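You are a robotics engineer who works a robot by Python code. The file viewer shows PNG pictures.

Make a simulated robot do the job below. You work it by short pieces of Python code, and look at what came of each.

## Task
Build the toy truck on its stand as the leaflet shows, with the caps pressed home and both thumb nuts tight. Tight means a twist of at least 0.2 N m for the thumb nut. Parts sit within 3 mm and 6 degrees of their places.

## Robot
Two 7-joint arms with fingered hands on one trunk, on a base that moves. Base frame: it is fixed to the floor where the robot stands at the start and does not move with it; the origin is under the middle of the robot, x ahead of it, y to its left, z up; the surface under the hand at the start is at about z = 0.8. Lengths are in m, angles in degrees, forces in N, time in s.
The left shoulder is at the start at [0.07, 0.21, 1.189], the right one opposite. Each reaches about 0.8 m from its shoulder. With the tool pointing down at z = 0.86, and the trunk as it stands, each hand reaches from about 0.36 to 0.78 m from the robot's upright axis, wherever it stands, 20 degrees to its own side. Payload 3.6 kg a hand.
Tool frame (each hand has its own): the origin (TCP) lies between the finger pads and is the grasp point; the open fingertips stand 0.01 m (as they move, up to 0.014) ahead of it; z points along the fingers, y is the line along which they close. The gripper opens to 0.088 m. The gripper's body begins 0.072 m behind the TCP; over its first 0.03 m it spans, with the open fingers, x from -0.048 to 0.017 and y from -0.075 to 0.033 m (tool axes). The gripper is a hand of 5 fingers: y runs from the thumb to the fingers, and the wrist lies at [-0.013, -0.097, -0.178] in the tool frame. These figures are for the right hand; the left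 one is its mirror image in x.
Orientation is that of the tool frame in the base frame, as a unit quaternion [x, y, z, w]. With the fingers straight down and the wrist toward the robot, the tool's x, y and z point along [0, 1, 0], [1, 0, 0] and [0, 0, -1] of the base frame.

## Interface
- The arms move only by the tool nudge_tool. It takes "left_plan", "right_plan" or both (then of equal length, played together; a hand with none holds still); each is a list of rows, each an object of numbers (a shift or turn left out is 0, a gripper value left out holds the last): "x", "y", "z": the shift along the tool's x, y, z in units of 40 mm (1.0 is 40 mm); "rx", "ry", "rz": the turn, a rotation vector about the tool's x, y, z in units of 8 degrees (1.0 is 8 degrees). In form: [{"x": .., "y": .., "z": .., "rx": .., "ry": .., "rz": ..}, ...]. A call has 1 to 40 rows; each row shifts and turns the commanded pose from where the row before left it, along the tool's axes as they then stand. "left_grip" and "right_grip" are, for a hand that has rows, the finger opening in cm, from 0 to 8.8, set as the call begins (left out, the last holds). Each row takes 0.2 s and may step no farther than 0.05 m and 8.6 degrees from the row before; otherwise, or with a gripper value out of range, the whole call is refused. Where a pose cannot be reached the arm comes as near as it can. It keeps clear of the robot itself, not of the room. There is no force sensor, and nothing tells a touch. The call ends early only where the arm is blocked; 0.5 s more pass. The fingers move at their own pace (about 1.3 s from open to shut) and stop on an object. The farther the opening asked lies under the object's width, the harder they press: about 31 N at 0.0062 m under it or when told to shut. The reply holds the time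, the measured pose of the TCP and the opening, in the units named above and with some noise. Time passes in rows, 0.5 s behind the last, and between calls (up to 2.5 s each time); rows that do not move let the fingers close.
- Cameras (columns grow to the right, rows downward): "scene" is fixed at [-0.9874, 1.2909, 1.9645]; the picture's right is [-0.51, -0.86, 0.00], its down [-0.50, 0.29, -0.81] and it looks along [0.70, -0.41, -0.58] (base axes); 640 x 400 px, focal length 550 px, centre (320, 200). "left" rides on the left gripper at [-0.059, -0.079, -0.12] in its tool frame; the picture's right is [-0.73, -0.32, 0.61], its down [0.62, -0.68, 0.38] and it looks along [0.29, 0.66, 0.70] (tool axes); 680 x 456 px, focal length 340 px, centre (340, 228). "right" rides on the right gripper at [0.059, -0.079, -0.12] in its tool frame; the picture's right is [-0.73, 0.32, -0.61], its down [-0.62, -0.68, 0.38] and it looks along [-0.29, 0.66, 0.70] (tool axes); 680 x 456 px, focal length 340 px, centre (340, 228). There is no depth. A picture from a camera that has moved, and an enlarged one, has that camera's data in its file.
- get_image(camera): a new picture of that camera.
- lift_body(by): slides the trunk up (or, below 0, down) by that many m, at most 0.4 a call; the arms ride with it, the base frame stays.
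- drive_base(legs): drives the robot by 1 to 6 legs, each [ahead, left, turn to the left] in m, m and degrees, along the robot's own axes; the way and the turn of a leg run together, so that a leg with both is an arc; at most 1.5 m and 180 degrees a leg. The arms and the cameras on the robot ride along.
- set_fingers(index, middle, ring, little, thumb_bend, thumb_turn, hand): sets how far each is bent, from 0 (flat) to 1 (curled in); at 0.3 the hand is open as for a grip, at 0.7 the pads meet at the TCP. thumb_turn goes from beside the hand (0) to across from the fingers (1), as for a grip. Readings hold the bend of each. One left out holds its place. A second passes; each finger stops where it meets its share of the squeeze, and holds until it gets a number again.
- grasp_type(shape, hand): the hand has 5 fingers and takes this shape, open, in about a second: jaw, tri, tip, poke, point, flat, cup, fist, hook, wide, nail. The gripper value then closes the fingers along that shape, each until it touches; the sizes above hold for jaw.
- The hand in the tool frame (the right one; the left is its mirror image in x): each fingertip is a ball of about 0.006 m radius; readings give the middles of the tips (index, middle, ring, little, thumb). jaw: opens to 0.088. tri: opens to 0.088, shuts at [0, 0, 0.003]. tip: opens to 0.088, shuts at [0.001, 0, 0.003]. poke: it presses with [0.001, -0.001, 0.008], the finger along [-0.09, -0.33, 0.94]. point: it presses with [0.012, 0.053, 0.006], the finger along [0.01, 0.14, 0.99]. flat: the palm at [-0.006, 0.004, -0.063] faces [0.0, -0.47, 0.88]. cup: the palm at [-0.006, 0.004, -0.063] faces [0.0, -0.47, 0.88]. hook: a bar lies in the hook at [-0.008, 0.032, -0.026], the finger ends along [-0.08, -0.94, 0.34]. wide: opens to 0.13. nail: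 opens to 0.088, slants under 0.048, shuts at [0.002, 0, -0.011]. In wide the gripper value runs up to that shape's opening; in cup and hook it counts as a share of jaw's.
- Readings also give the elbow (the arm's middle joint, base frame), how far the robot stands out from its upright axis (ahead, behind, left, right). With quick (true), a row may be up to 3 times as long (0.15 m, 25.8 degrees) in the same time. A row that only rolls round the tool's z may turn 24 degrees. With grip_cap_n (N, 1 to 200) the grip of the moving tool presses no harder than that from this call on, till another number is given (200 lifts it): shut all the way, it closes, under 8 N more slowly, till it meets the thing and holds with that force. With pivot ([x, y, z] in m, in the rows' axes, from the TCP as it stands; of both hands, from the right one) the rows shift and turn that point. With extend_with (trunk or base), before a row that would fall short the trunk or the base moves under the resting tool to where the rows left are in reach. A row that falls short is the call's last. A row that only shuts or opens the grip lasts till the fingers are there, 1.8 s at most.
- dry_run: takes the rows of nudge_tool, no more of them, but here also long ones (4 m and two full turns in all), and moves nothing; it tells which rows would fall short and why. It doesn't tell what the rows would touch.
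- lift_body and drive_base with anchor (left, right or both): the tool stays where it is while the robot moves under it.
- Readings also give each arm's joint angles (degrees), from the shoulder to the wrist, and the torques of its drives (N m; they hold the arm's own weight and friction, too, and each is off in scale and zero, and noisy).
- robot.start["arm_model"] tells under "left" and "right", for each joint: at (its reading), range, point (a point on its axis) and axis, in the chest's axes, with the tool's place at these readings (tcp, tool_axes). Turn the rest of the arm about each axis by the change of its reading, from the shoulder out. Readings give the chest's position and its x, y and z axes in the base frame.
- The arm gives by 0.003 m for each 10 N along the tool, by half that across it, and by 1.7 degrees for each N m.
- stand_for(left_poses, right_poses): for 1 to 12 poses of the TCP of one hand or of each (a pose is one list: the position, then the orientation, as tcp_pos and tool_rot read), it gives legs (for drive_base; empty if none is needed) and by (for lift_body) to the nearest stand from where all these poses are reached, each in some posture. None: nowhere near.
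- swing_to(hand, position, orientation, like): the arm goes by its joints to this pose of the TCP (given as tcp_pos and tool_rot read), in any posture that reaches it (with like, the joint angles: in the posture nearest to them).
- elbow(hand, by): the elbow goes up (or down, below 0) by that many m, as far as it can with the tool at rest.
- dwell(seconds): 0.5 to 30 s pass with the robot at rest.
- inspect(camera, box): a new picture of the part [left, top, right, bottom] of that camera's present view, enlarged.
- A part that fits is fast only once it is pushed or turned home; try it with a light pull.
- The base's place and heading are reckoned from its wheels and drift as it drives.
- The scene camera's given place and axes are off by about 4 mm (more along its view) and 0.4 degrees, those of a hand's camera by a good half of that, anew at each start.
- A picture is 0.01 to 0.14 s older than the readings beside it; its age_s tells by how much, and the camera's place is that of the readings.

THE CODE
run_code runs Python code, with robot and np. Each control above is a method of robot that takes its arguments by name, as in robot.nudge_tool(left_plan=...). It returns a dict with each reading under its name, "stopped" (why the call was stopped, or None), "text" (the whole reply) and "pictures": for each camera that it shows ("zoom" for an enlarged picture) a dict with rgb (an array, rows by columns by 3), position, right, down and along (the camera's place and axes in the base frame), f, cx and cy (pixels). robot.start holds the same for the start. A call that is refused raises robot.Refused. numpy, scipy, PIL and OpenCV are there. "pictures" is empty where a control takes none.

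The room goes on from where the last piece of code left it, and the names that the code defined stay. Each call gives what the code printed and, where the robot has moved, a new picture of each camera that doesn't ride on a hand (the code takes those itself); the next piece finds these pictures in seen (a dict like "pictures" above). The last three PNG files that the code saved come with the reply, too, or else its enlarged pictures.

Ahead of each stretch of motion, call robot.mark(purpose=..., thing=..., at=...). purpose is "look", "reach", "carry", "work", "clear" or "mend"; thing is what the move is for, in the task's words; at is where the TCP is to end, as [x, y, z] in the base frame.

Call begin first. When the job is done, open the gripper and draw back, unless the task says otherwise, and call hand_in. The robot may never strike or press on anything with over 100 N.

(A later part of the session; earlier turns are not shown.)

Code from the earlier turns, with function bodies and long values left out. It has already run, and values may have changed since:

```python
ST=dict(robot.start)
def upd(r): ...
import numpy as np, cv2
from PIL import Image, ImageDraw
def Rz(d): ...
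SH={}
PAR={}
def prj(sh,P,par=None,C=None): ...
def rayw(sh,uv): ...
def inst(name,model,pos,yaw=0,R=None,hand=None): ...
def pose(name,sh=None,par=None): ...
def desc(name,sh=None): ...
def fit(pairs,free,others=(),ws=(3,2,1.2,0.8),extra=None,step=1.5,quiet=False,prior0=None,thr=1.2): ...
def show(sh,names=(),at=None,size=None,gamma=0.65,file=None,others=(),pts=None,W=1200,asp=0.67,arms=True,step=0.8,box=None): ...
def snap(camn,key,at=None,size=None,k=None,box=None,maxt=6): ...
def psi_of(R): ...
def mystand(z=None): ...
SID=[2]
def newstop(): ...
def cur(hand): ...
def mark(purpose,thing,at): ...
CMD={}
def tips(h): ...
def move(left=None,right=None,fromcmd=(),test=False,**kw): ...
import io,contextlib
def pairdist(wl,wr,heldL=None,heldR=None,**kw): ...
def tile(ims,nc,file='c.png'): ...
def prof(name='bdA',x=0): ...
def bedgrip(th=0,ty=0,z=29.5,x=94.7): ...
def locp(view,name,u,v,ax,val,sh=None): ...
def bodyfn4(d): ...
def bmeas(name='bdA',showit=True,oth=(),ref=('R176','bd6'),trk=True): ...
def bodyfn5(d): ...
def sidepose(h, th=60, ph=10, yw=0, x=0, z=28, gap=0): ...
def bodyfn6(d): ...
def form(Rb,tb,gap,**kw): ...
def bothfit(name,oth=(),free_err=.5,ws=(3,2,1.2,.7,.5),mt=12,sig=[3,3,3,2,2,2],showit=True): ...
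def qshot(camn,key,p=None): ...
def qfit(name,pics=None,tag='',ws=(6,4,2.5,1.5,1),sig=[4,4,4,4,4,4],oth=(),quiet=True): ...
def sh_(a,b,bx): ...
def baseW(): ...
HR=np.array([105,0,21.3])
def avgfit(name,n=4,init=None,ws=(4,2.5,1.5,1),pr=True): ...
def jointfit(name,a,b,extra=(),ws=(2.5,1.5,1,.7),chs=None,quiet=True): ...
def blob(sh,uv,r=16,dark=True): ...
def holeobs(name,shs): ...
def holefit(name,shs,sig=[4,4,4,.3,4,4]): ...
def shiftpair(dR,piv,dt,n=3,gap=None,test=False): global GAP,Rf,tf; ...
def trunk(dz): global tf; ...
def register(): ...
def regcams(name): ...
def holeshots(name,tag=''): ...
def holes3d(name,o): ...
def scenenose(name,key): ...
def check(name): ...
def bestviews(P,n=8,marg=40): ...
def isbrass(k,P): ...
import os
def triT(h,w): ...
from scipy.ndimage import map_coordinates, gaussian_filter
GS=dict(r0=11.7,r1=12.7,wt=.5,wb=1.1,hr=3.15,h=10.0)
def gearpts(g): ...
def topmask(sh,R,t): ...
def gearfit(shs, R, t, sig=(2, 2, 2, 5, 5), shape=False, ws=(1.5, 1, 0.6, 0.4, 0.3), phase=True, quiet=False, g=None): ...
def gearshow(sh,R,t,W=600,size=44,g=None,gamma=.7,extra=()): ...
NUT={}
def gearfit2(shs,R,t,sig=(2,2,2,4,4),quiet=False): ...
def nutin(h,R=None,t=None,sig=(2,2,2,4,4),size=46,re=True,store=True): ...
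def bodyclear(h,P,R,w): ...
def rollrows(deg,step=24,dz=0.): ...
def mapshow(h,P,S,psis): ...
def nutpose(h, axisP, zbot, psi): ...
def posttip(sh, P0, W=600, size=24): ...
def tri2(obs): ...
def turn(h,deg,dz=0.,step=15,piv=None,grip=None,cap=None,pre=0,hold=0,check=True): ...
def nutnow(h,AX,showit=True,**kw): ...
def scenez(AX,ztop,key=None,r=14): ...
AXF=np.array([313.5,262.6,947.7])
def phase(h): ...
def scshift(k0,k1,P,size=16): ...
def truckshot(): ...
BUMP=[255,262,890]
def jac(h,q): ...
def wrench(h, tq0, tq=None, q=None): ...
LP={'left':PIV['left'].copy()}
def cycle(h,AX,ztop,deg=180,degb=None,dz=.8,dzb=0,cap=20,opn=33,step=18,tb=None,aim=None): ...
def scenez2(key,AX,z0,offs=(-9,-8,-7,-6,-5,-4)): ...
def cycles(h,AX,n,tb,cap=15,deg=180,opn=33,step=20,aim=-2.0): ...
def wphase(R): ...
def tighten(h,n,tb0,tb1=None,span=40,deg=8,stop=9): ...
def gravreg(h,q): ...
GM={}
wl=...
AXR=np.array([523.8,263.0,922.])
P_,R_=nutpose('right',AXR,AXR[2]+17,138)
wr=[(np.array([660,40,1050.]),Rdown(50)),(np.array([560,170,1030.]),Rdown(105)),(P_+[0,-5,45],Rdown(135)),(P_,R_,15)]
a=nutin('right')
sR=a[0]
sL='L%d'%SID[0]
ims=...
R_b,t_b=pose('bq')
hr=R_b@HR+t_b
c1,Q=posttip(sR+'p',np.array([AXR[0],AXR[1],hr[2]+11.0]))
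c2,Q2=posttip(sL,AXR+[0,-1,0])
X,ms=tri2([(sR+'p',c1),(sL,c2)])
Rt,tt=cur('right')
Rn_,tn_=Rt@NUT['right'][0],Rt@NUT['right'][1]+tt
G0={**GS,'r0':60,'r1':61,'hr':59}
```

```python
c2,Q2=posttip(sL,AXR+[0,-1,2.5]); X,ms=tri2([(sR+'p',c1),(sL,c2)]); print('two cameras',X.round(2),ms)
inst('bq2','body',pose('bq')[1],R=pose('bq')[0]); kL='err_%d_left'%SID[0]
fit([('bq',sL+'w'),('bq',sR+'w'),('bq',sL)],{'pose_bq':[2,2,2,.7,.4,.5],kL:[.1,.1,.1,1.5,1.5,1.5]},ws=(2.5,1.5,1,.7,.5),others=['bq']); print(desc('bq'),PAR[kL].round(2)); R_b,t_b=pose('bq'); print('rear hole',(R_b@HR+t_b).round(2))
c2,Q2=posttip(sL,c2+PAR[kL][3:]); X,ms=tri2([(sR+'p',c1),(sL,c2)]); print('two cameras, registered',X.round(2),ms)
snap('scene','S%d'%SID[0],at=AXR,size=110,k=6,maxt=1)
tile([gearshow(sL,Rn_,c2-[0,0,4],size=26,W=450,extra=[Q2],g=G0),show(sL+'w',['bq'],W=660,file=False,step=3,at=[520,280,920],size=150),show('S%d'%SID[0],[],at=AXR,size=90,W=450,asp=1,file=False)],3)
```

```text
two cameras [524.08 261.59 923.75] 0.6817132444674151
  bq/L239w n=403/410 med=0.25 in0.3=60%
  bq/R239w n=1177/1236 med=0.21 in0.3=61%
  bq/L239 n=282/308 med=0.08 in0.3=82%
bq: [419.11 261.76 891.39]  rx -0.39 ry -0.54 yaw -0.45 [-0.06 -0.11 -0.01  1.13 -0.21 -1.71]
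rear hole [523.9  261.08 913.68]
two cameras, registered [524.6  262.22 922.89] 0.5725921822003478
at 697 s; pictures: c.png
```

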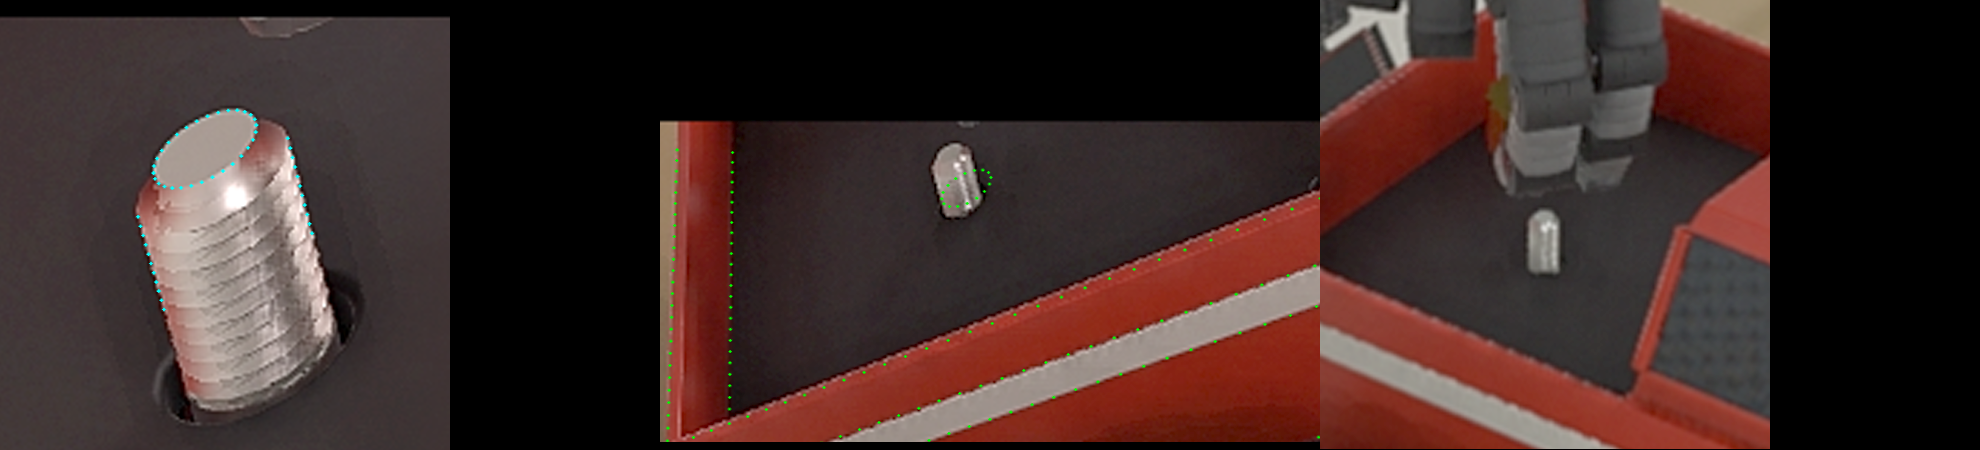

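```python
AXR=np.array([524.2,262.0,923.2])
P1,R1=nutpose('right',AXR,AXR[2]+5,138); P2,R2=nutpose('right',AXR,AXR[2]-3,138)
TQ=np.array(ST['right_joint torques'])
move(right=[(P1,R1,6),(P2,R2,3)],n=6); wrench('right',TQ)
a=nutnow('right',AXR); snap('left','L%d'%SID[0],at=AXR,size=60,maxt=2)
tile([gearshow(*a,size=60,W=500),show('L%d'%SID[0],[],at=AXR,size=60,W=600,asp=.83,file=False)],2)
```

```text
right rows 6 at [525.6 264.  933.8] off [0.6 1.6 2.1] deg [-0.13 -0.24  0.26] w 19.1 q [61.2, 4.2, -92.3, 39.2, 112.1, -74.3, -110.9]
stop 240 t 698.5 chest z 1.3919
   force [-0.  -0.3 -2.2] twist about z 0.11 +- 0.06
gear n=84 med 0.006 top [524.68 263.81 935.49] axis [0.34 1.64] phase 117.6 
right nut top in tool [ 0.71  0.55 -1.69] axis in tool [-1.52  0.57] tips below top [4.8 4.8 4.3] w 0.0191
   collar bottom - post [ 0.41  1.44 -0.71] phase in tool 110.7
at 699 s; pictures: scene, c.png
```

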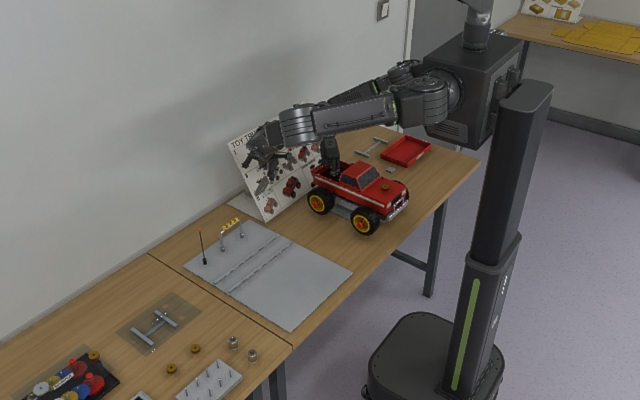

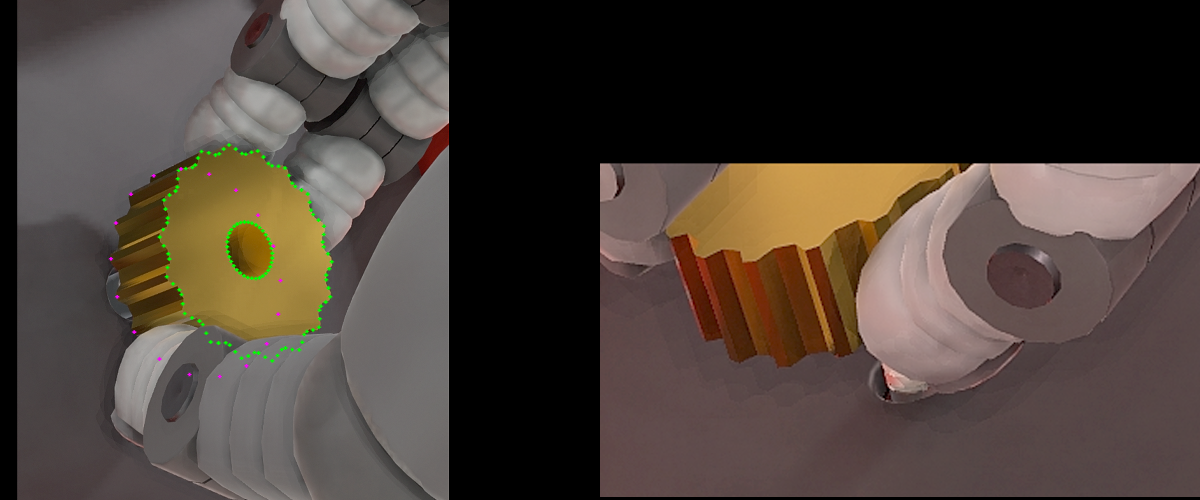

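```python
R0,t0=CMD['right']
move(right=[(t0+[-.3,-1.0,1.2],R0),(t0+[-.4,-1.3,-.5],R0)],fromcmd=['right'],n=3); wrench('right',TQ)
a=nutnow('right',AXR); snap('left','L%d'%SID[0],at=AXR,size=60,maxt=2)
tile([gearshow(*a,size=60,W=500),show('L%d'%SID[0],[],at=AXR,size=60,W=600,asp=.83,file=False)],2)
```

```text
right rows 3 at [524.8 262.9 932.6] off [0.2 1.9 1.4] deg [-0.07 -0.2   0.23] w 19.1 q [61.0, 4.3, -92.3, 39.3, 112.0, -74.2, -110.9]
stop 241 t 699.5 chest z 1.3918
   force [-0.4 -0.4 -1.4] twist about z 0.09 +- 0.06
gear n=73 med 0.005 top [523.79 262.69 934.08] axis [-0.91  0.27] phase 117.8 
right nut top in tool [ 0.8   0.58 -1.47] axis in tool [0.33 0.67] tips below top [4.4 4.8 4.2] w 0.0191
   collar bottom - post [-0.2   0.63 -2.12] phase in tool 110.4
at 699 s; pictures: scene, c.png
```

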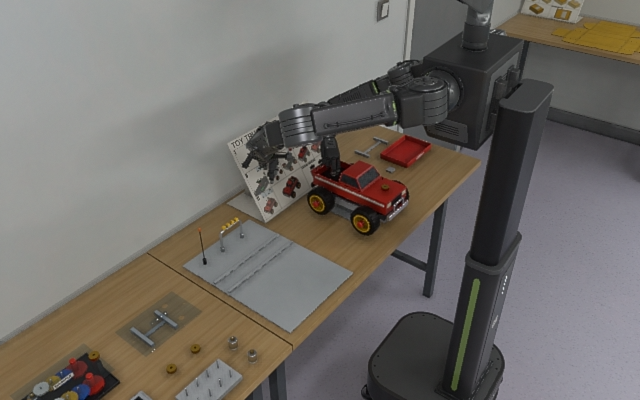

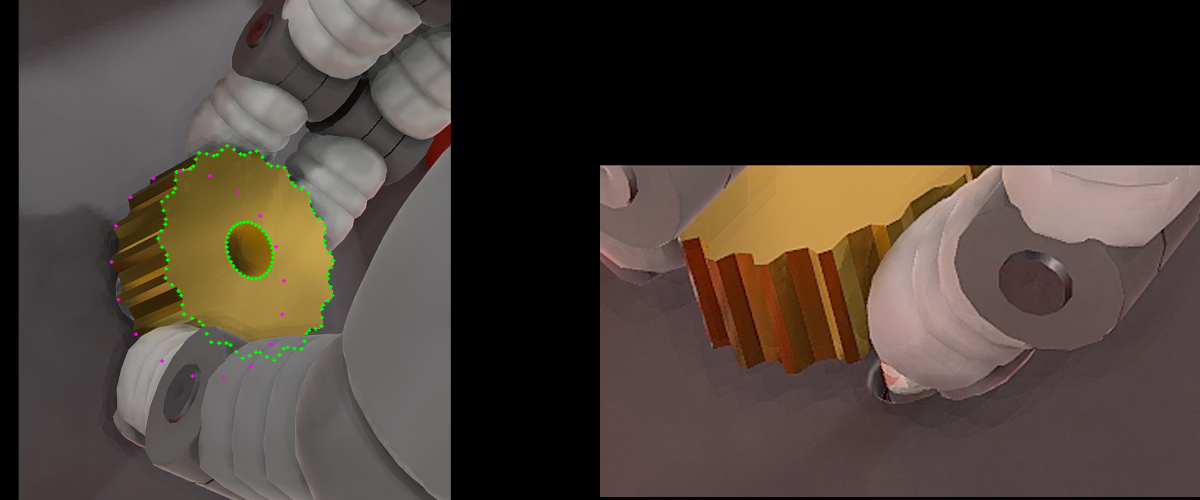

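```python
R0,t0=CMD['right']
move(right=[(t0+[0,0,-5.3],R0)],fromcmd=['right'],n=3); wrench('right',TQ)
a=nutnow('right',AXR); snap('left','L%d'%SID[0],at=AXR,size=60,maxt=2)
tile([gearshow(*a,size=60,W=500),show('L%d'%SID[0],[],at=AXR,size=60,W=600,asp=.83,file=False)],2)
print([l[:200] for l in robot.dry_run(right_plan=rollrows(158,18))['text'].split('\n') if 'fingertips at' not in l])
```

```text
right rows 3 at [524.6 262.8 927.7] off [0.  1.8 1.8] deg [-0.04 -0.26  0.26] w 18.8 q [60.5, 3.5, -92.0, 37.4, 111.9, -74.3, -112.1]
stop 242 t 700.6 chest z 1.3919
   force [-0.2 -1.4 -3.7] twist about z 0.04 +- 0.06
gear n=72 med 0.006 top [523.65 262.48 929.7 ] axis [-0.14 -0.12] phase 118.3 
right nut top in tool [ 0.86  0.48 -1.98] axis in tool [ 0.03 -0.19] tips below top [5.1 5.4 4.4] w 0.0188
   collar bottom - post [-0.51  0.51 -6.5 ] phase in tool 110.0
['every row is in reach']
at 701 s; pictures: scene, c.png
```

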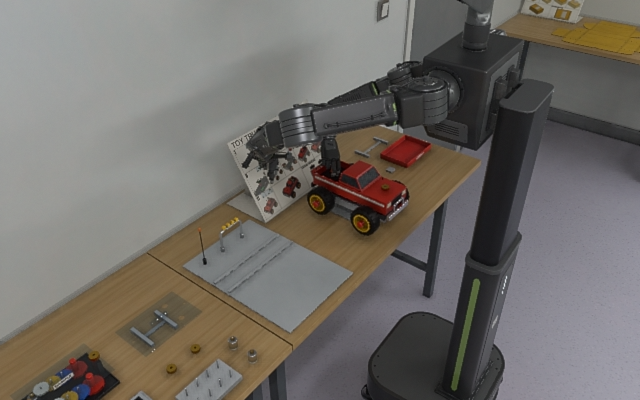

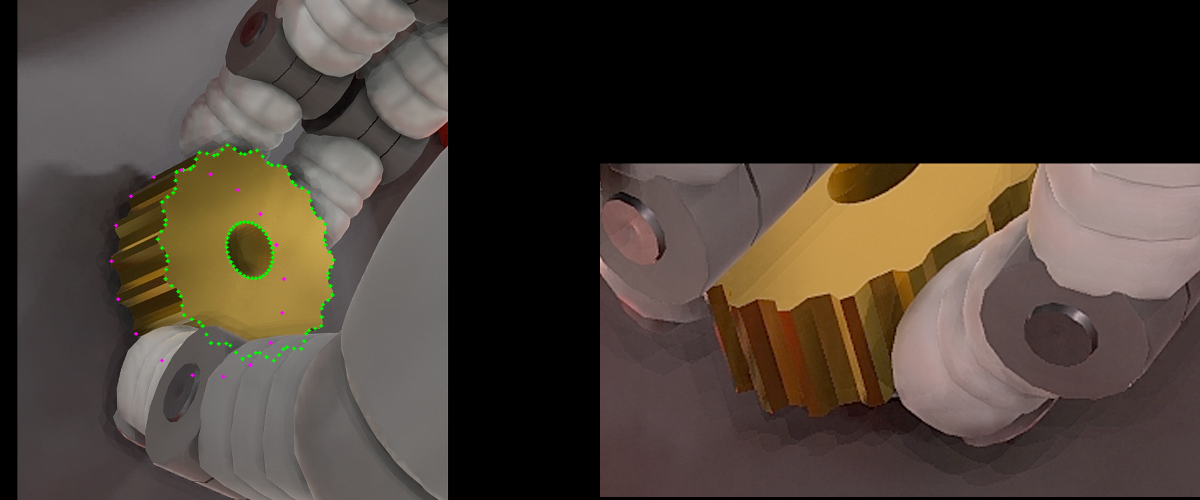

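```python
AXR=np.array([523.7,262.4,923.2]); LP['right']=NUT['right'][1]*[1,1,0]
R0,t0=CMD['right']; print('cmd pivot',(t0+R0@LP['right']).round(2))
mark('work','rear thumb nut',[523.8,262.4,923.5])
turn('right',155,dz=-.5,step=18,piv=LP['right'])
a=nutnow('right',AXR,sig=(2,2,2,.5,.5)); snap('left','L%d'%SID[0],at=AXR+[20,0,0],size=90,maxt=2); snap('scene','S%d'%SID[0],at=AXR,size=110,k=6,maxt=1)
TBR=list(ST['right_joint torques'])
tile([gearshow(*a,size=60,W=500),show('L%d'%SID[0],[],at=AXR+[20,0,0],size=90,W=700,asp=.71,file=False),show('S%d'%SID[0],[],at=AXR+[10,0,5],size=100,W=500,asp=1,file=False)],3)
```

```text
cmd pivot [523.64 260.72 925.95]
right psi -16.8 at [521.1 259.2 928. ] off [-1.8 -0.8  1.6] deg [ 0.03 -0.13  0.15] w 18.3 q [57.0, 12.9, -102.4, 86.0, 20.4, -81.0, 110.8] tq [11.62, -2.01, 5.06, 1.33, -0.29, 0.07, -0.09] t 703.4
gear n=94 med 0.002 top [523.21 261.54 929.21] axis [ 0.03 -0.01] phase -37.0 
right nut top in tool [ 2.82  1.33 -1.16] axis in tool [0.07 0.14] tips below top [4.3 4.2 3.2] w 0.0183
   collar bottom - post [-0.5  -0.86 -6.99] phase in tool 110.1
at 703 s; pictures: scene
```

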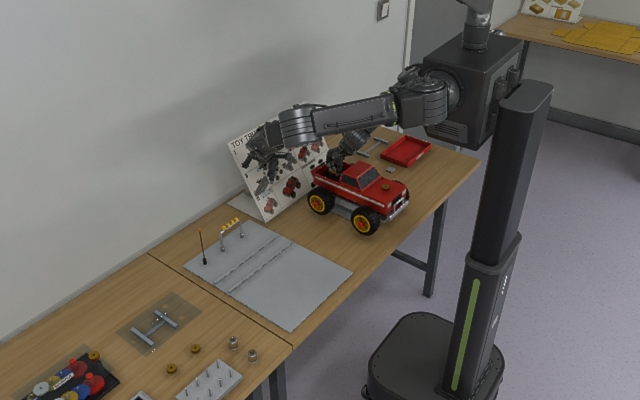

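```python
def tile(ims,nc,file='c.png'):
    rws=[]
    for i in range(0,len(ims),nc):
        r=ims[i:i+nc]; H=max(len(x) for x in r); rws.append(np.hstack([np.pad(x,((0,H-len(x)),(0,0),(0,0))) for x in r]))
    W=max(r.shape[1] for r in rws); o=np.vstack([np.pad(r,((0,0),(0,W-r.shape[1]),(0,0))) for r in rws]); k=min(1,1900/max(o.shape[:2]))
    if k<1: o=cv2.resize(o,None,fx=k,fy=k,interpolation=cv2.INTER_AREA)
    Image.fromarray(o).save(file); return o.shape
tile([gearshow(*a,size=60,W=500),show('L%d'%SID[0],[],at=AXR+[20,0,0],size=90,W=700,asp=.71,file=False),show('S%d'%SID[0],[],at=AXR+[10,0,5],size=100,W=500,asp=1,file=False)],3)
tips('right')
```

```text
right tips tool [[7.1, 15.7, 3.2], [-8.5, 12.2, 3.0], [-21.1, -3.9, -55.2], [2.5, -16.2, 2.0]] bend [0.61, 0.64, 1.0, 1.0, 0.62, 1.0]
at 703 s; pictures: c.png
```

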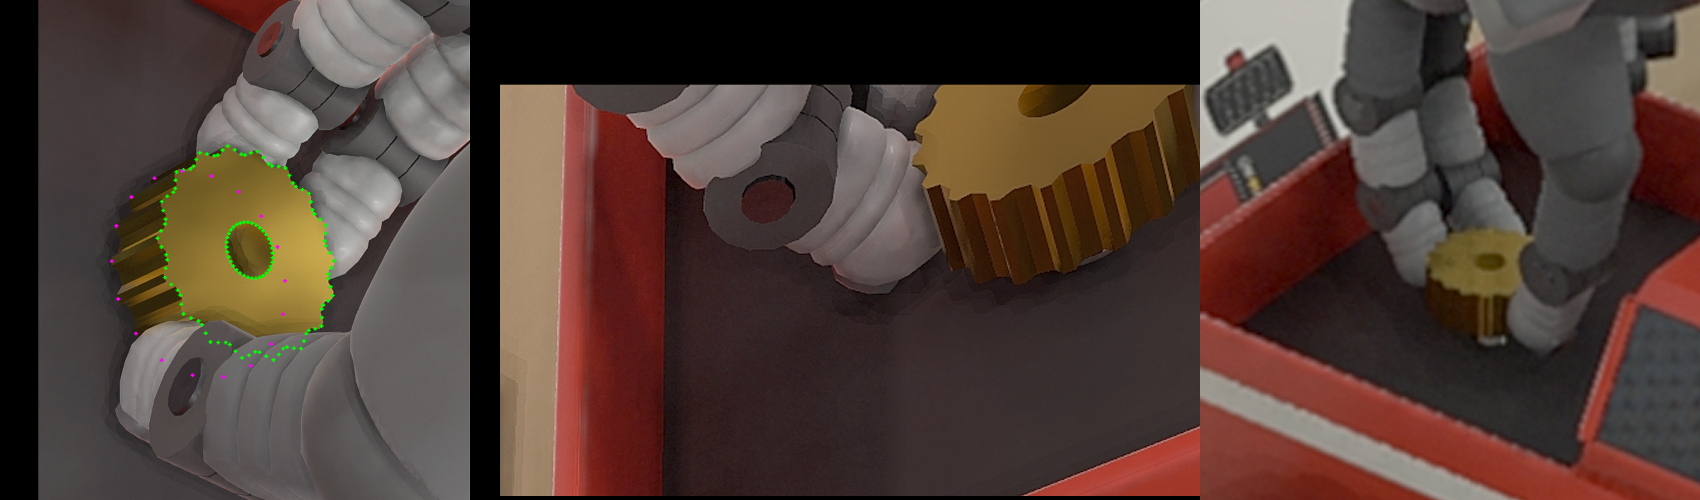

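```python
def backturn(h,deg,AX,ztop,aim,opn,nat):
    # open, roll back, and end with the nut at 'nat' in the tool: the pivot is chosen for that
    R0,t0=CMD[h]; R1=R0@Rz(-deg); goal=np.array([AX[0],AX[1],0])-R1@np.array([nat[0],nat[1],0])+BIAS[h]; M=(R0-R1)[:2,:2]; piv=np.linalg.solve(M,(goal-t0)[:2])
    dz=float(np.clip((NUT[h][1][2]-aim)*.7,-1,1)); turn(h,-deg,dz=dz,step=24,piv=piv,grip=opn,pre=1)
    a=nutin(h,np.eye(3),np.array([AX[0],AX[1],ztop]),sig=(2,2,2,.3,.3)); BIAS[h]=BIAS[h]+.5*(R1@np.array([*(NUT[h][1][:2]-nat),0]))*[1,1,0]; return a
BIAS={'left':np.zeros(3),'right':np.array([0,-.7,0])}
def cycles2(h,AX,n,tb,cap=14,deg=150,degb=None,opn=31,step=22,aim=-1.7,nat=(.3,.8)):
    out=[]
    for i in range(n):
        Rt,tt=cur(h); zt=(Rt@NUT[h][1]+tt)[2]
        with contextlib.redirect_stdout(io.StringIO()) as b:
            a=backturn(h,degb if (degb and i==0) else deg,AX,zt,aim,opn,np.array(nat)); p0=phase(h)%20; n0=NUT[h][1].copy(); wp=wphase(a[1])
        if np.hypot(*n0[:2])>4: print('off centre',n0); break
        with contextlib.redirect_stdout(io.StringIO()) as b:
            LP[h]=n0*[1,1,0]; r=turn(h,deg,dz=deg/360,step=step,piv=LP[h],grip=0,cap=cap,pre=2)
            c=nutin(h,sig=(2,2,2,.5,.5)); x=wrench(h,tb)
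        print('stop',SID[0],'open: top',a[2].round(1),'ph %.1f'%wp,'in tool',n0.round(1),'| end: top',c[2].round(1),'ph %.1f'%wphase(c[1]),NUT[h][1].round(1),'dph %.1f'%((phase(h)-p0+10)%20-10),'F',x[:3].round(1),'twist %.2f'%x[5],'tips x',(np.array(ST[h+'_fingertips'])[[0,1,4],0]*1000).round(1),r.get('stopped') or '')
        out=[gearshow(*a,size=56,W=450),gearshow(*c,size=56,W=450)]
        if abs(x[5])>.11 or r.get('stopped'): break
    return out
def gbase(h,q=None,sg=0):
    x=GM[h]; return (gravreg(h,np.array(q or ST[h+'_joint angles']))@x[:28])*(1+x[28:35])+x[35:42]
print(np.round(gbase('right'),2),TBR); wrench('right',gbase('right'))
ims=cycles2('right',AXR,1,TBR,degb=157); TBR=list(ST['right_joint torques']); wrench('right',gbase('right')); print(ST['right_joint angles'],TBR)
snap('left','L%d'%SID[0],at=AXR+[20,0,0],size=90,maxt=2)
tile(ims+[show('L%d'%SID[0],[],at=AXR+[20,0,0],size=90,W=630,asp=.71,file=False)],3)
```

```text
[11.19 -0.75  4.85  0.93 -0.43 -0.04 -0.06] [11.62, -2.01, 5.06, 1.33, -0.29, 0.07, -0.09]
   force [-1.   0.8  1.5] twist about z 0.03 +- 0.06
stop 245 open: top [522.7 262.1 928.9] ph 2.5 in tool [ 1.3  1.4 -1.7] | end: top [524.2 261.8 928.8] ph 13.6 [ 2.2  2.2 -1.3] dph -0.8 F [ 0.6 -0.  -1.9] twist -0.11 tips x [ 7.7 -8.   1. ] 
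   force [-2.4  0.8  0.9] twist about z -0.08 +- 0.06
[67.8, 11.3, -116.9, 88.2, 27.3, -72.5, 116.5] [10.69, -1.72, 5.18, 0.67, -0.06, 0.0, -0.03]
at 711 s; pictures: scene, c.png
```

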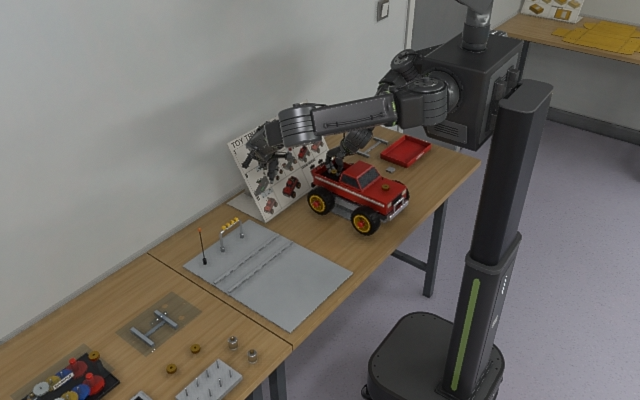

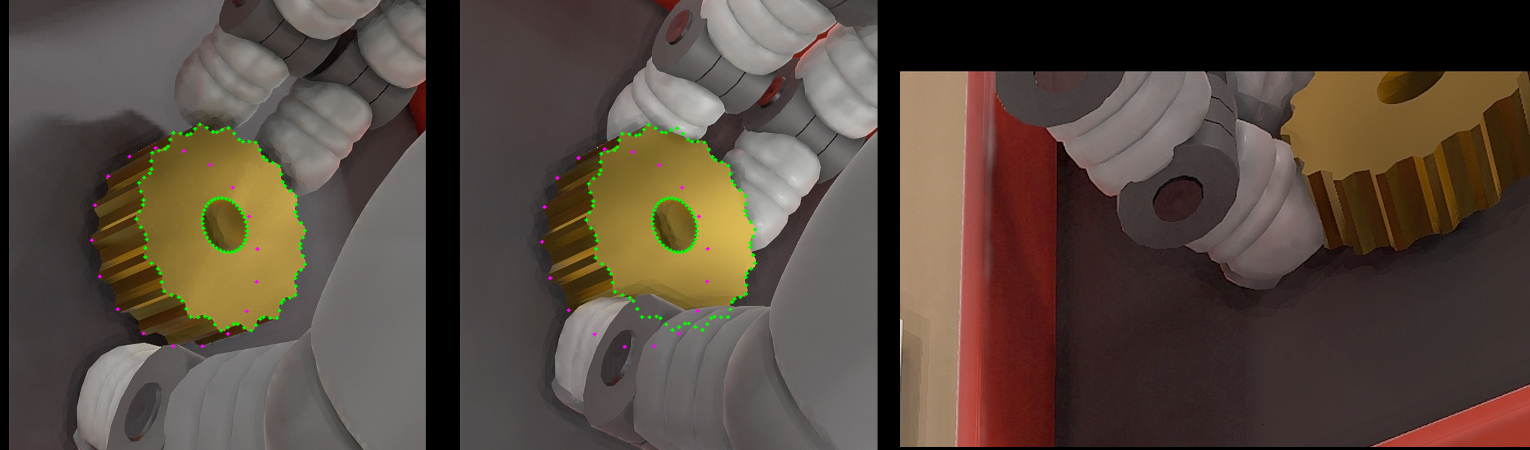

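```python
for i in range(6):
    ims=cycles2('right',AXR,1,TBR); print('     ',ST['right_joint angles'],ST['right_joint torques'],end=''); x=wrench('right',gbase('right'))
    if x[5]<-.19 or not ims: break
kT=truckshot(); print('bumper shift',scshift('S197',kT,BUMP,40),ST['t'])
snap('left','L%d'%SID[0],at=AXR+[20,0,0],size=90,maxt=2)
tile(ims+[show('L%d'%SID[0],[],at=AXR+[20,0,0],size=90,W=630,asp=.71,file=False)],3)
```

```text
stop 247 open: top [522.8 263.3 928.9] ph 13.7 in tool [-0.6  0.8 -1.4] | end: top [525.  262.5 928. ] ph 8.0 [-0.1  1.2 -1.7] dph -4.3 F [ 1.   0.9 -3. ] twist 0.01 tips x [ 7.2 -8.8  0.6] 
      [67.3, 10.7, -116.7, 87.2, 27.0, -72.5, 116.1] [10.05, -1.91, 4.54, 0.55, -0.1, 0.21, -0.01]   force [-1.4  1.7 -2.1] twist about z -0.07 +- 0.06
stop 249 open: top [522.9 262.5 928.6] ph 7.0 in tool [-0.6  0.8 -2.5] | end: top [524.  262.1 928.4] ph 17.1 [ 0.1  1.1 -2.2] dph -0.1 F [ 0.2  1.4 -1.8] twist 0.01 tips x [ 7.  -7.9  1. ] 
      [66.9, 10.6, -116.5, 86.9, 26.6, -72.7, 116.2] [10.0, -2.4, 5.01, 0.93, -0.09, 0.29, -0.01]   force [-2.1  2.2 -0.9] twist about z -0.07 +- 0.06
stop 251 open: top [522.5 263.2 928.1] ph 16.7 in tool [-0.4  0.9 -2.5] | end: top [524.6 262.1 927.2] ph 9.7 [-0.1  1.8 -2.3] dph -2.9 F [0.3 0.6 0.5] twist 0.07 tips x [ 7.8 -7.5  0.5] 
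      [67.0, 10.6, -116.7, 87.0, 26.6, -72.6, 116.6] [11.01, -2.14, 5.55, 0.74, -0.19, 0.12, -0.06]   force [-2.1  1.4  1.4] twist about z -0.01 +- 0.06
stop 253 open: top [523.  263.3 928.3] ph 9.3 in tool [ 0.9  0.5 -2.2] | end: top [523.4 262.3 927.2] ph 1.8 [ 2.   1.2 -2.1] dph -2.6 F [ 0.2  1.1 -0. ] twist -0.00 tips x [ 6.9 -8.7  1.1] 
      [67.3, 10.7, -117.2, 87.2, 26.7, -72.4, 116.9] [10.75, -2.3, 5.36, 0.95, -0.22, 0.17, 0.01]   force [-2.2  1.9  0.9] twist about z -0.08 +- 0.06
stop 255 open: top [523.5 262.8 927.4] ph 1.0 in tool [-0.4  0.6 -2.7] | end: top [523.7 262.9 926.4] ph 10.0 [ 0.2  1.4 -2.2] dph 1.1 F [2.1 0.7 0.6] twist 0.05 tips x [ 7.9 -8.   0.2] 
      [67.3, 10.5, -117.2, 86.8, 27.0, -71.9, 116.6] [11.71, -1.81, 5.86, 0.23, -0.54, 0.01, -0.01]   force [-0.4  1.5  1.5] twist about z -0.03 +- 0.06
stop 257 open: top [523.2 262.3 926.3] ph 10.2 in tool [ 0.7  1.  -1.5] | end: top [523.8 261.8 926.5] ph 2.9 [ 2.   1.8 -1.7] dph -2.8 F [ 0.1  0.3 -0.8] twist -0.02 tips x [ 7.6 -7.8  0.4] 
      [66.9, 10.8, -116.7, 87.1, 26.5, -72.7, 116.6] [10.38, -1.85, 4.97, 0.71, -0.08, 0.04, -0.01]   force [-2.2  1.1  0.1] twist about z -0.10 +- 0.06
bumper shift [ 0.42 -0.1   0.97] 750.3
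at 750 s; pictures: scene, c.png
```

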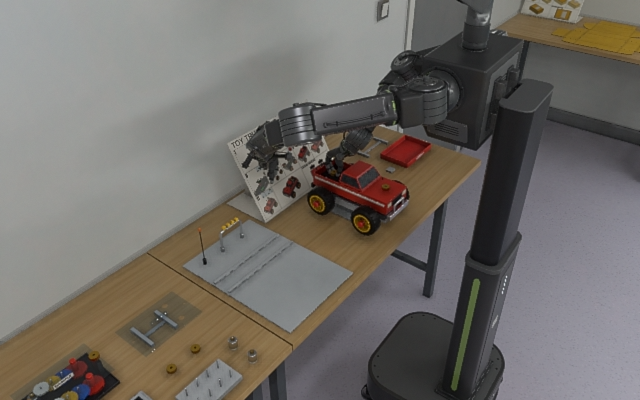

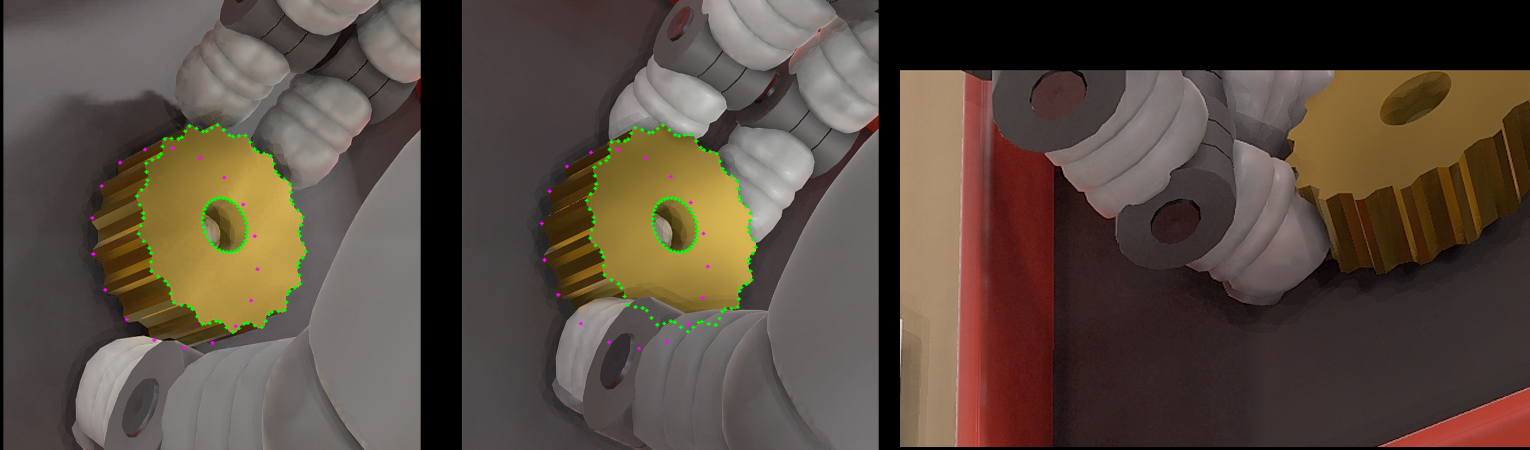

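```python
def postdepth(sh,R,t,ret=False):
    im=gaussian_filter(SH[sh]['img'].astype(np.float32),(.8,.8,0)); g=im[...,2]/(im[...,1]+5); a=np.radians(np.arange(0,360,4)); U=np.c_[np.cos(a),np.sin(a),0*a]; t0,_=rayw(sh,prj(sh,t[None])[0]); ds=np.arange(.8,5.5,.01); sc=[]
    Gm=np.sqrt((np.gradient(im,axis=0)**2+np.gradient(im,axis=1)**2).sum(2))
    for d in ds:
        Q=(2.0*U-[0,0,d])@R.T+t; s=((t-t0)@R[:,2])/((Q-t0)@R[:,2]); X=t0+(Q-t0)*s[:,None]; vis=np.linalg.norm(X-t,axis=1)<GS['hr']-.35
        if vis.sum()<10: sc.append(0); continue
        uv=prj(sh,Q[vis]); sc.append(np.minimum(map_coordinates(Gm,[uv[:,1]-.5,uv[:,0]-.5],order=1),10).mean())
    sc=gaussian_filter(np.array(sc),2); d=ds[sc.argmax()]; Q=(2.0*U[::3]-[0,0,d])@R.T+t
    return (d,Q) if ret else d
ims=[]
for sh,AX,z in [('L225',AXF,951.5),('L227',AXF,951.2),('L229',AXF,950.6),('L231',AXF,949.5),('L233',AXF,949.0),('L238',AXF+[0,1,0],950.5),('R254',AXR,927.4),('R256',AXR,926.3),('R257',AXR,926.3)]:
    R_,t_,_=gearfit2([sh],np.eye(3),np.array([AX[0],AX[1],z]),sig=(2,2,2,.3,.3),quiet=True); d,Q=postdepth(sh,R_,t_,True); print(sh,'depth %.2f'%d,'phase %.1f'%wphase(R_)); ims.append(gearshow(sh,R_,t_,size=11,W=300,extra=[Q],g={**GS,'r0':60,'r1':61}))
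tile(ims,5)
```

```text
L225 depth 3.65 phase 3.5
L227 depth 3.17 phase 10.6
L229 depth 2.87 phase 16.9
L231 depth 5.49 phase 13.5
L233 depth 5.06 phase 13.7
L238 depth 2.42 phase 12.2
R254 depth 3.96 phase 1.0
R256 depth 3.66 phase 10.2
R257 depth 3.12 phase 2.9
at 750 s; pictures: c.png
```

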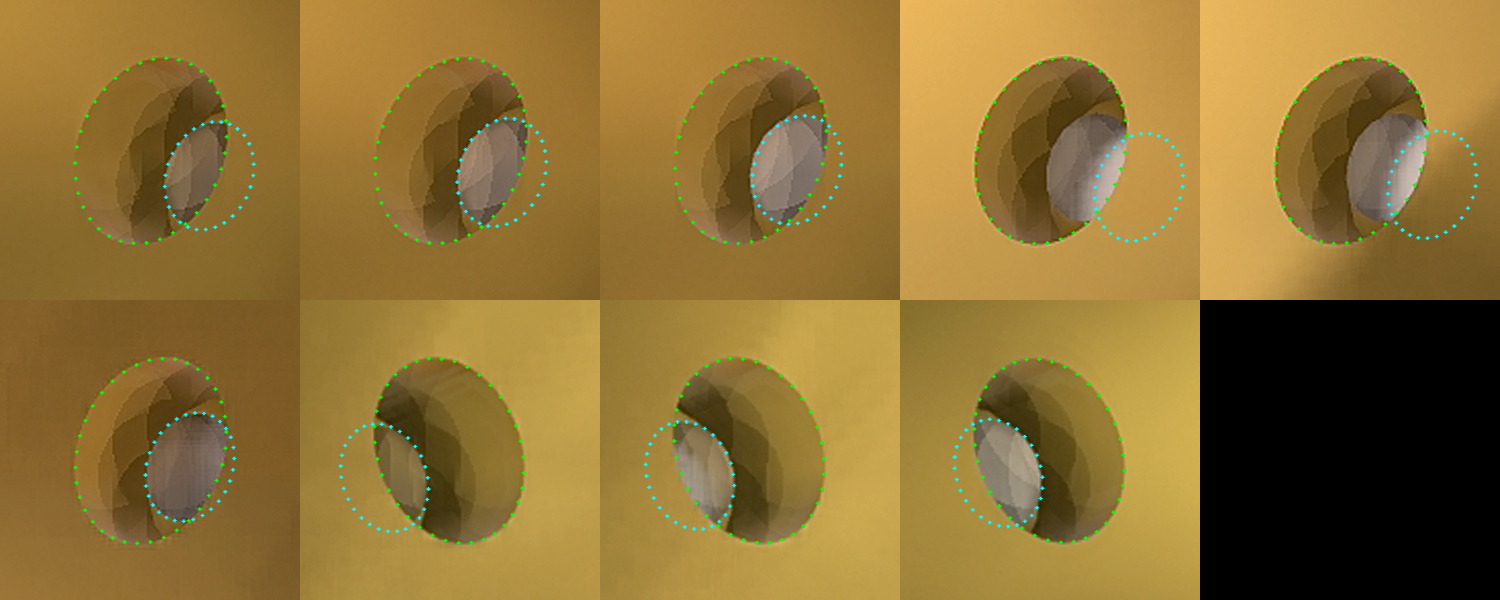

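```python
def postdepth2(sh,R,t,lo=1.8,hi=3.6):
    im=gaussian_filter(SH[sh]['img'].astype(np.float32),(.7,.7,0)); g=im[...,2]/(im[...,1]+5); a=np.radians(np.arange(0,360,3)); U=np.c_[np.cos(a),np.sin(a),0*a]; t0,_=rayw(sh,prj(sh,t[None])[0]); ds=np.arange(lo,hi,.005); sc=[]
    e=R.T@(t-t0); e[2]=0; e/=np.linalg.norm(e); U=U[U@e>.55]
    f=lambda Q: (lambda uv: map_coordinates(g,[uv[:,1]-.5,uv[:,0]-.5],order=1))(prj(sh,Q@R.T+t))
    for d in ds: sc.append((f(1.9*U-[0,0,d])-f(2.1*U-[0,0,d])).mean())
    return ds[gaussian_filter(np.array(sc),4).argmax()]
for sh,AX,z in [('L227',AXF,951.2),('L229',AXF,950.6),('L231',AXF,949.5),('L233',AXF,949.0),('L234',AXF,949.8),('L238',AXF+[0,1,0],950.5),('R257',AXR,926.3)]:
    R_,t_,_=gearfit2([sh],np.eye(3),np.array([AX[0],AX[1],z]),sig=(2,2,2,.3,.3),quiet=True); print(sh,'%.3f'%postdepth2(sh,R_,t_),end='; ')
print()
ims=cycles2('right',AXR,1,TBR); Rt,tt=cur('right'); print('depth %.3f'%postdepth2('R%d'%SID[0],Rt@NUT['right'][0],Rt@NUT['right'][1]+tt))
a=backturn('right',150,AXR,925.6,-1.7,31,np.array([1.5,.8])); print('depth %.3f'%postdepth2(*a),'phase %.1f'%wphase(a[1])); tips('right')
upd(robot.set_fingers(thumb_turn=0.92,hand='right')); newstop(); tips('right'); b=nutin('right',a[1],a[2],sig=(2,2,2,.3,.3))
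tile([gearshow(*a,size=64,W=500),gearshow(*b,size=64,W=500)],2)
```

```text
L227 3.145; L229 2.665; L231 2.435; L233 2.440; L234 2.505; L238 2.450; R257 3.125; 
stop 259 open: top [523.6 263.7 925.8] ph 2.5 in tool [-0.3  1.  -2.2] | end: top [524.5 262.8 925.5] ph 10.8 [ 0.7  1.3 -1.8] dph 1.6 F [-0.3  1.2  0.9] twist 0.01 tips x [ 8.  -7.7  0.8] 
depth 2.670
right psi 140.1 at [525.5 263.7 924.5] off [-0.2  0.5  0.5] deg [-0.16  0.08  0.14] w 31.3 q [70.0, -2.6, -128.4, 33.0, -29.6, 68.2, 57.2] tq [13.56, -1.09, 2.43, -3.18, 0.33, 0.41, -0.04] t 760.0
gear n=90 med 0.007 top [523.6  262.64 926.24] axis [ 0.14 -0.04] phase -9.4 
right nut top in tool [ 2.04  0.76 -1.75] axis in tool [ 0.11 -0.17] tips below top [4.6 5.  3.5] w 0.0313
depth 2.705 phase 10.6
right tips tool [[7.7, 21.2, 2.8], [-6.8, 21.0, 3.2], [-21.4, -5.9, -46.3], [0.4, -21.0, 1.8]] bend [0.56, 0.57, 0.95, 0.96, 0.56, 1.0]
right tips tool [[7.7, 21.2, 2.8], [-6.8, 21.0, 3.2], [-21.4, -5.9, -46.3], [9.1, -22.7, 1.8]] bend [0.56, 0.57, 0.95, 0.96, 0.55, 0.95]
gear n=81 med 0.003 top [523.59 262.96 926.09] axis [ 0.21 -0.15] phase -9.3 
right nut top in tool [ 1.58  0.84 -2.01] axis in tool [ 0.23 -0.39] tips below top [4.9 5.4 3.6] w 0.0293
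at 761 s; pictures: scene, c.png
```

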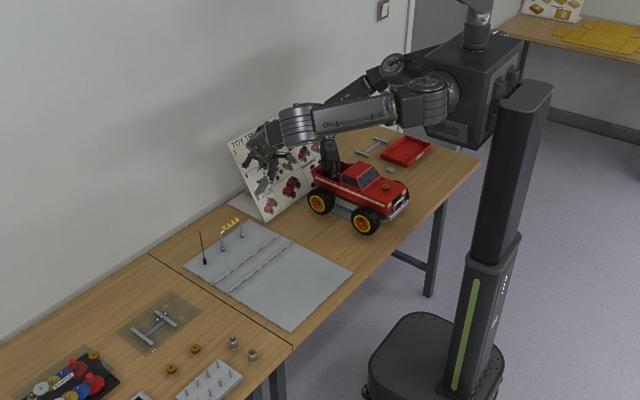

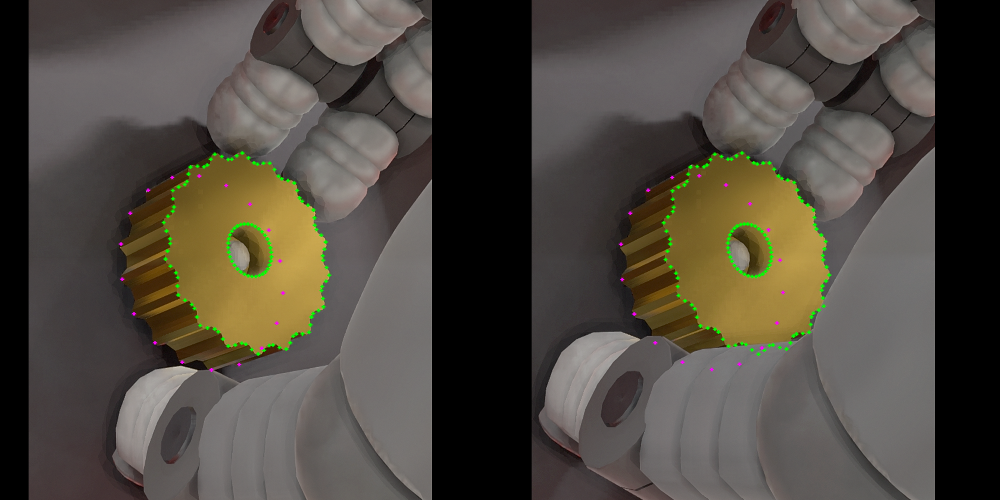

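```python
LP['right']=NUT['right'][1]*[1,1,0]
turn('right',45,dz=.1,step=12,piv=LP['right'],grip=0,cap=18,pre=3)
b=nutin('right',sig=(2,2,2,.3,.3)); tips('right'); print('depth %.3f'%postdepth2(*b),'phase %.1f'%wphase(b[1]))
OFF={'right':np.array(ST['right_joint torques'])-gbase('right')}; print(OFF['right'].round(2)); wrench('right',gbase('right'))
CUM={'right':0.}; LASTPH={'right':wphase(b[1])}
def status(h,exp=0.,tag=''):
    Rt,tt=cur(h); Rw,tw=Rt@NUT[h][0],Rt@NUT[h][1]+tt
    with contextlib.redirect_stdout(io.StringIO()) as b_:
        b=nutin(h,Rw,tw,sig=(2,2,2,.3,.3)); x=wrench(h,gbase(h)+OFF[h])
    ph=wphase(b[1]); d=(LASTPH[h]-ph-exp+10)%20-10+exp; CUM[h]+=d; LASTPH[h]=ph
    tp=np.array(ST[h+'_fingertips'])[[0,1,4]]*1000; dd=tp[:,:2]-NUT[h][1][:2]; F_=Rt.T@Rz(mystand()[3])@x[:3]; Mn=-x[5]-(NUT[h][1][0]*F_[1]-NUT[h][1][1]*F_[0])/1000
    print(tag,'psi %.1f'%psi_of(Rt),'nut +%.1f = %.1f'%(d,CUM[h]),'depth %.2f'%postdepth2(*b),'in tool',NUT[h][1].round(1),'tips x',tp[:,0].round(1),'z',tp[:,2].round(1),'lead',((np.degrees(np.arctan2(dd[:,1],dd[:,0]))-[90,90,-90]+180)%360-180).round(),'r',np.hypot(*dd.T).round(1),'Ftool',F_.round(1),'twist %.2f'%Mn,'q7 %.2f'%(ST[h+'_joint torques'][6]-gbase(h)[6]-OFF[h][6]))
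    return gearshow(*b,size=56,W=370),Mn
def step_(h,deg,exp=None,dz=0,**kw):
    with contextlib.redirect_stdout(io.StringIO()): turn(h,deg,dz=dz,step=deg/2+.1,piv=LP[h],**kw)
    return status(h,deg/2 if exp is None else exp)
ims=[]
for i in range(3):
    im,M=step_('right',12); ims.append(im)
    if M>.12: break
tile(ims,3)
```

```text
right psi 95.3 at [524.9 262.8 923. ] off [-0.7  1.  -0.8] deg [0.   0.03 0.34] w 16.3 q [74.8, 15.2, -125.1, 67.9, -38.7, 26.5, 101.3] tq [12.68, 0.43, 4.58, -0.45, 0.35, 0.3, 0.05] t 763.5
gear n=90 med 0.007 top [523.64 263.82 925.04] axis [-0.14 -0.22] phase -48.8 
right nut top in tool [ 1.19  1.16 -2.01] axis in tool [ 0.19 -0.2 ] tips below top [4.3 4.2 4.1] w 0.0163
right tips tool [[8.6, 14.7, 2.3], [-8.2, 12.4, 2.1], [-22.0, -4.5, -53.6], [-0.7, -14.6, 2.1]] bend [0.62, 0.64, 1.0, 1.0, 0.61, 1.0]
depth 2.585 phase 11.2
[-0.85 -0.   -0.09  1.09  0.13  0.27  0.11]
   force [-2.1  0.   0.4] twist about z -0.07 +- 0.06
 psi 83.3 nut +13.3 = 13.3 depth 2.52 in tool [ 1.8  1.2 -2.3] tips x [ 8.6 -8.2  0. ] z [2.3 2.1 2.4] lead [-27.  42.  -7.] r [15.1 15.1 15.9] Ftool [0.1 0.6 1. ] twist -0.02 q7 -0.01
 psi 71.0 nut +11.3 = 24.6 depth 2.49 in tool [ 1.7  1.2 -2.3] tips x [ 8.6 -8.2 -0.7] z [2.3 2.1 2.3] lead [-27.  41.  -8.] r [15.2 14.9 16.4] Ftool [1.3 0.8 0.3] twist -0.00 q7 0.04
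 psi 59.4 nut +13.8 = 38.4 depth 2.46 in tool [ 1.7  1.2 -2.1] tips x [ 7.1 -8.2  0.1] z [2.8 2.1 1.6] lead [-22.  41.  -5.] r [14.7 14.9 16.6] Ftool [ 1.4  0.5 -0.7] twist -0.10 q7 -0.03
at 766 s; pictures: scene, c.png
```

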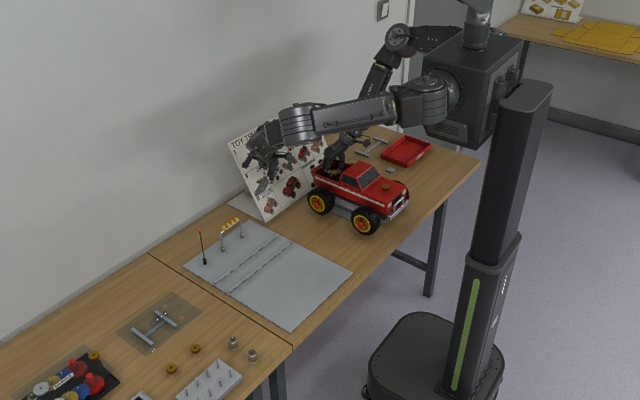

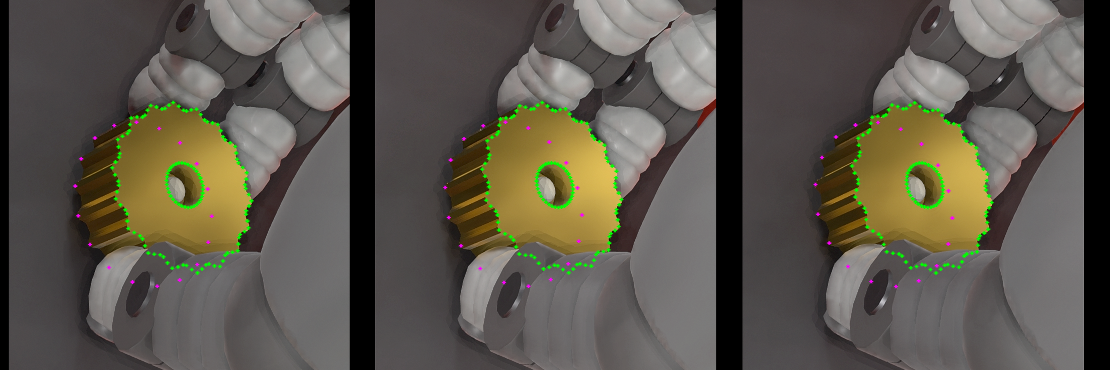

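```python
OFF['right']=np.array(ST['right_joint torques'])-gbase('right'); ims=[]
for i in range(4):
    c0=CUM['right']; im,M=step_('right',8); ims.append(im)
    if CUM['right']-c0<4.5: break
tile(ims,4); print(ST['right_joint angles'])
```

```text
psi 51.2 nut +8.0 = 46.4 depth 2.44 in tool [ 1.7  1.2 -2.2] tips x [ 7.1 -8.2  0.1] z [2.8 2.1 1.6] lead [-21.  42.  -6.] r [14.6 15.  16.6] Ftool [-0.1  0.1 -0.1] twist -0.02 q7 -0.02
 psi 43.3 nut +5.5 = 51.9 depth 2.44 in tool [ 1.3  1.3 -2.1] tips x [ 7.1 -8.2 -0.2] z [2.8 2.1 2.2] lead [-23.  40.  -5.] r [14.7 14.6 16.5] Ftool [-0.1  0.9  1.2] twist 0.07 q7 0.06
 psi 35.3 nut +6.8 = 58.7 depth 2.43 in tool [ 1.2  1.3 -2.1] tips x [ 7.1 -8.2 -2.2] z [2.8 2.1 1.9] lead [-24.  40. -12.] r [14.7 14.5 16.6] Ftool [-0.2  0.4  2. ] twist 0.00 q7 -0.03
 psi 27.4 nut +8.5 = 67.3 depth 2.40 in tool [ 1.3  1.3 -2.1] tips x [ 7.1 -8.2 -1.2] z [2.8 2.1 2.1] lead [-23.  41.  -9.] r [14.7 14.6 16.6] Ftool [ 0.4 -0.4  0.5] twist 0.10 q7 0.08
[81.9, 9.9, -138.3, 90.8, 17.9, -40.4, 111.2]
at 770 s; pictures: scene, c.png
```

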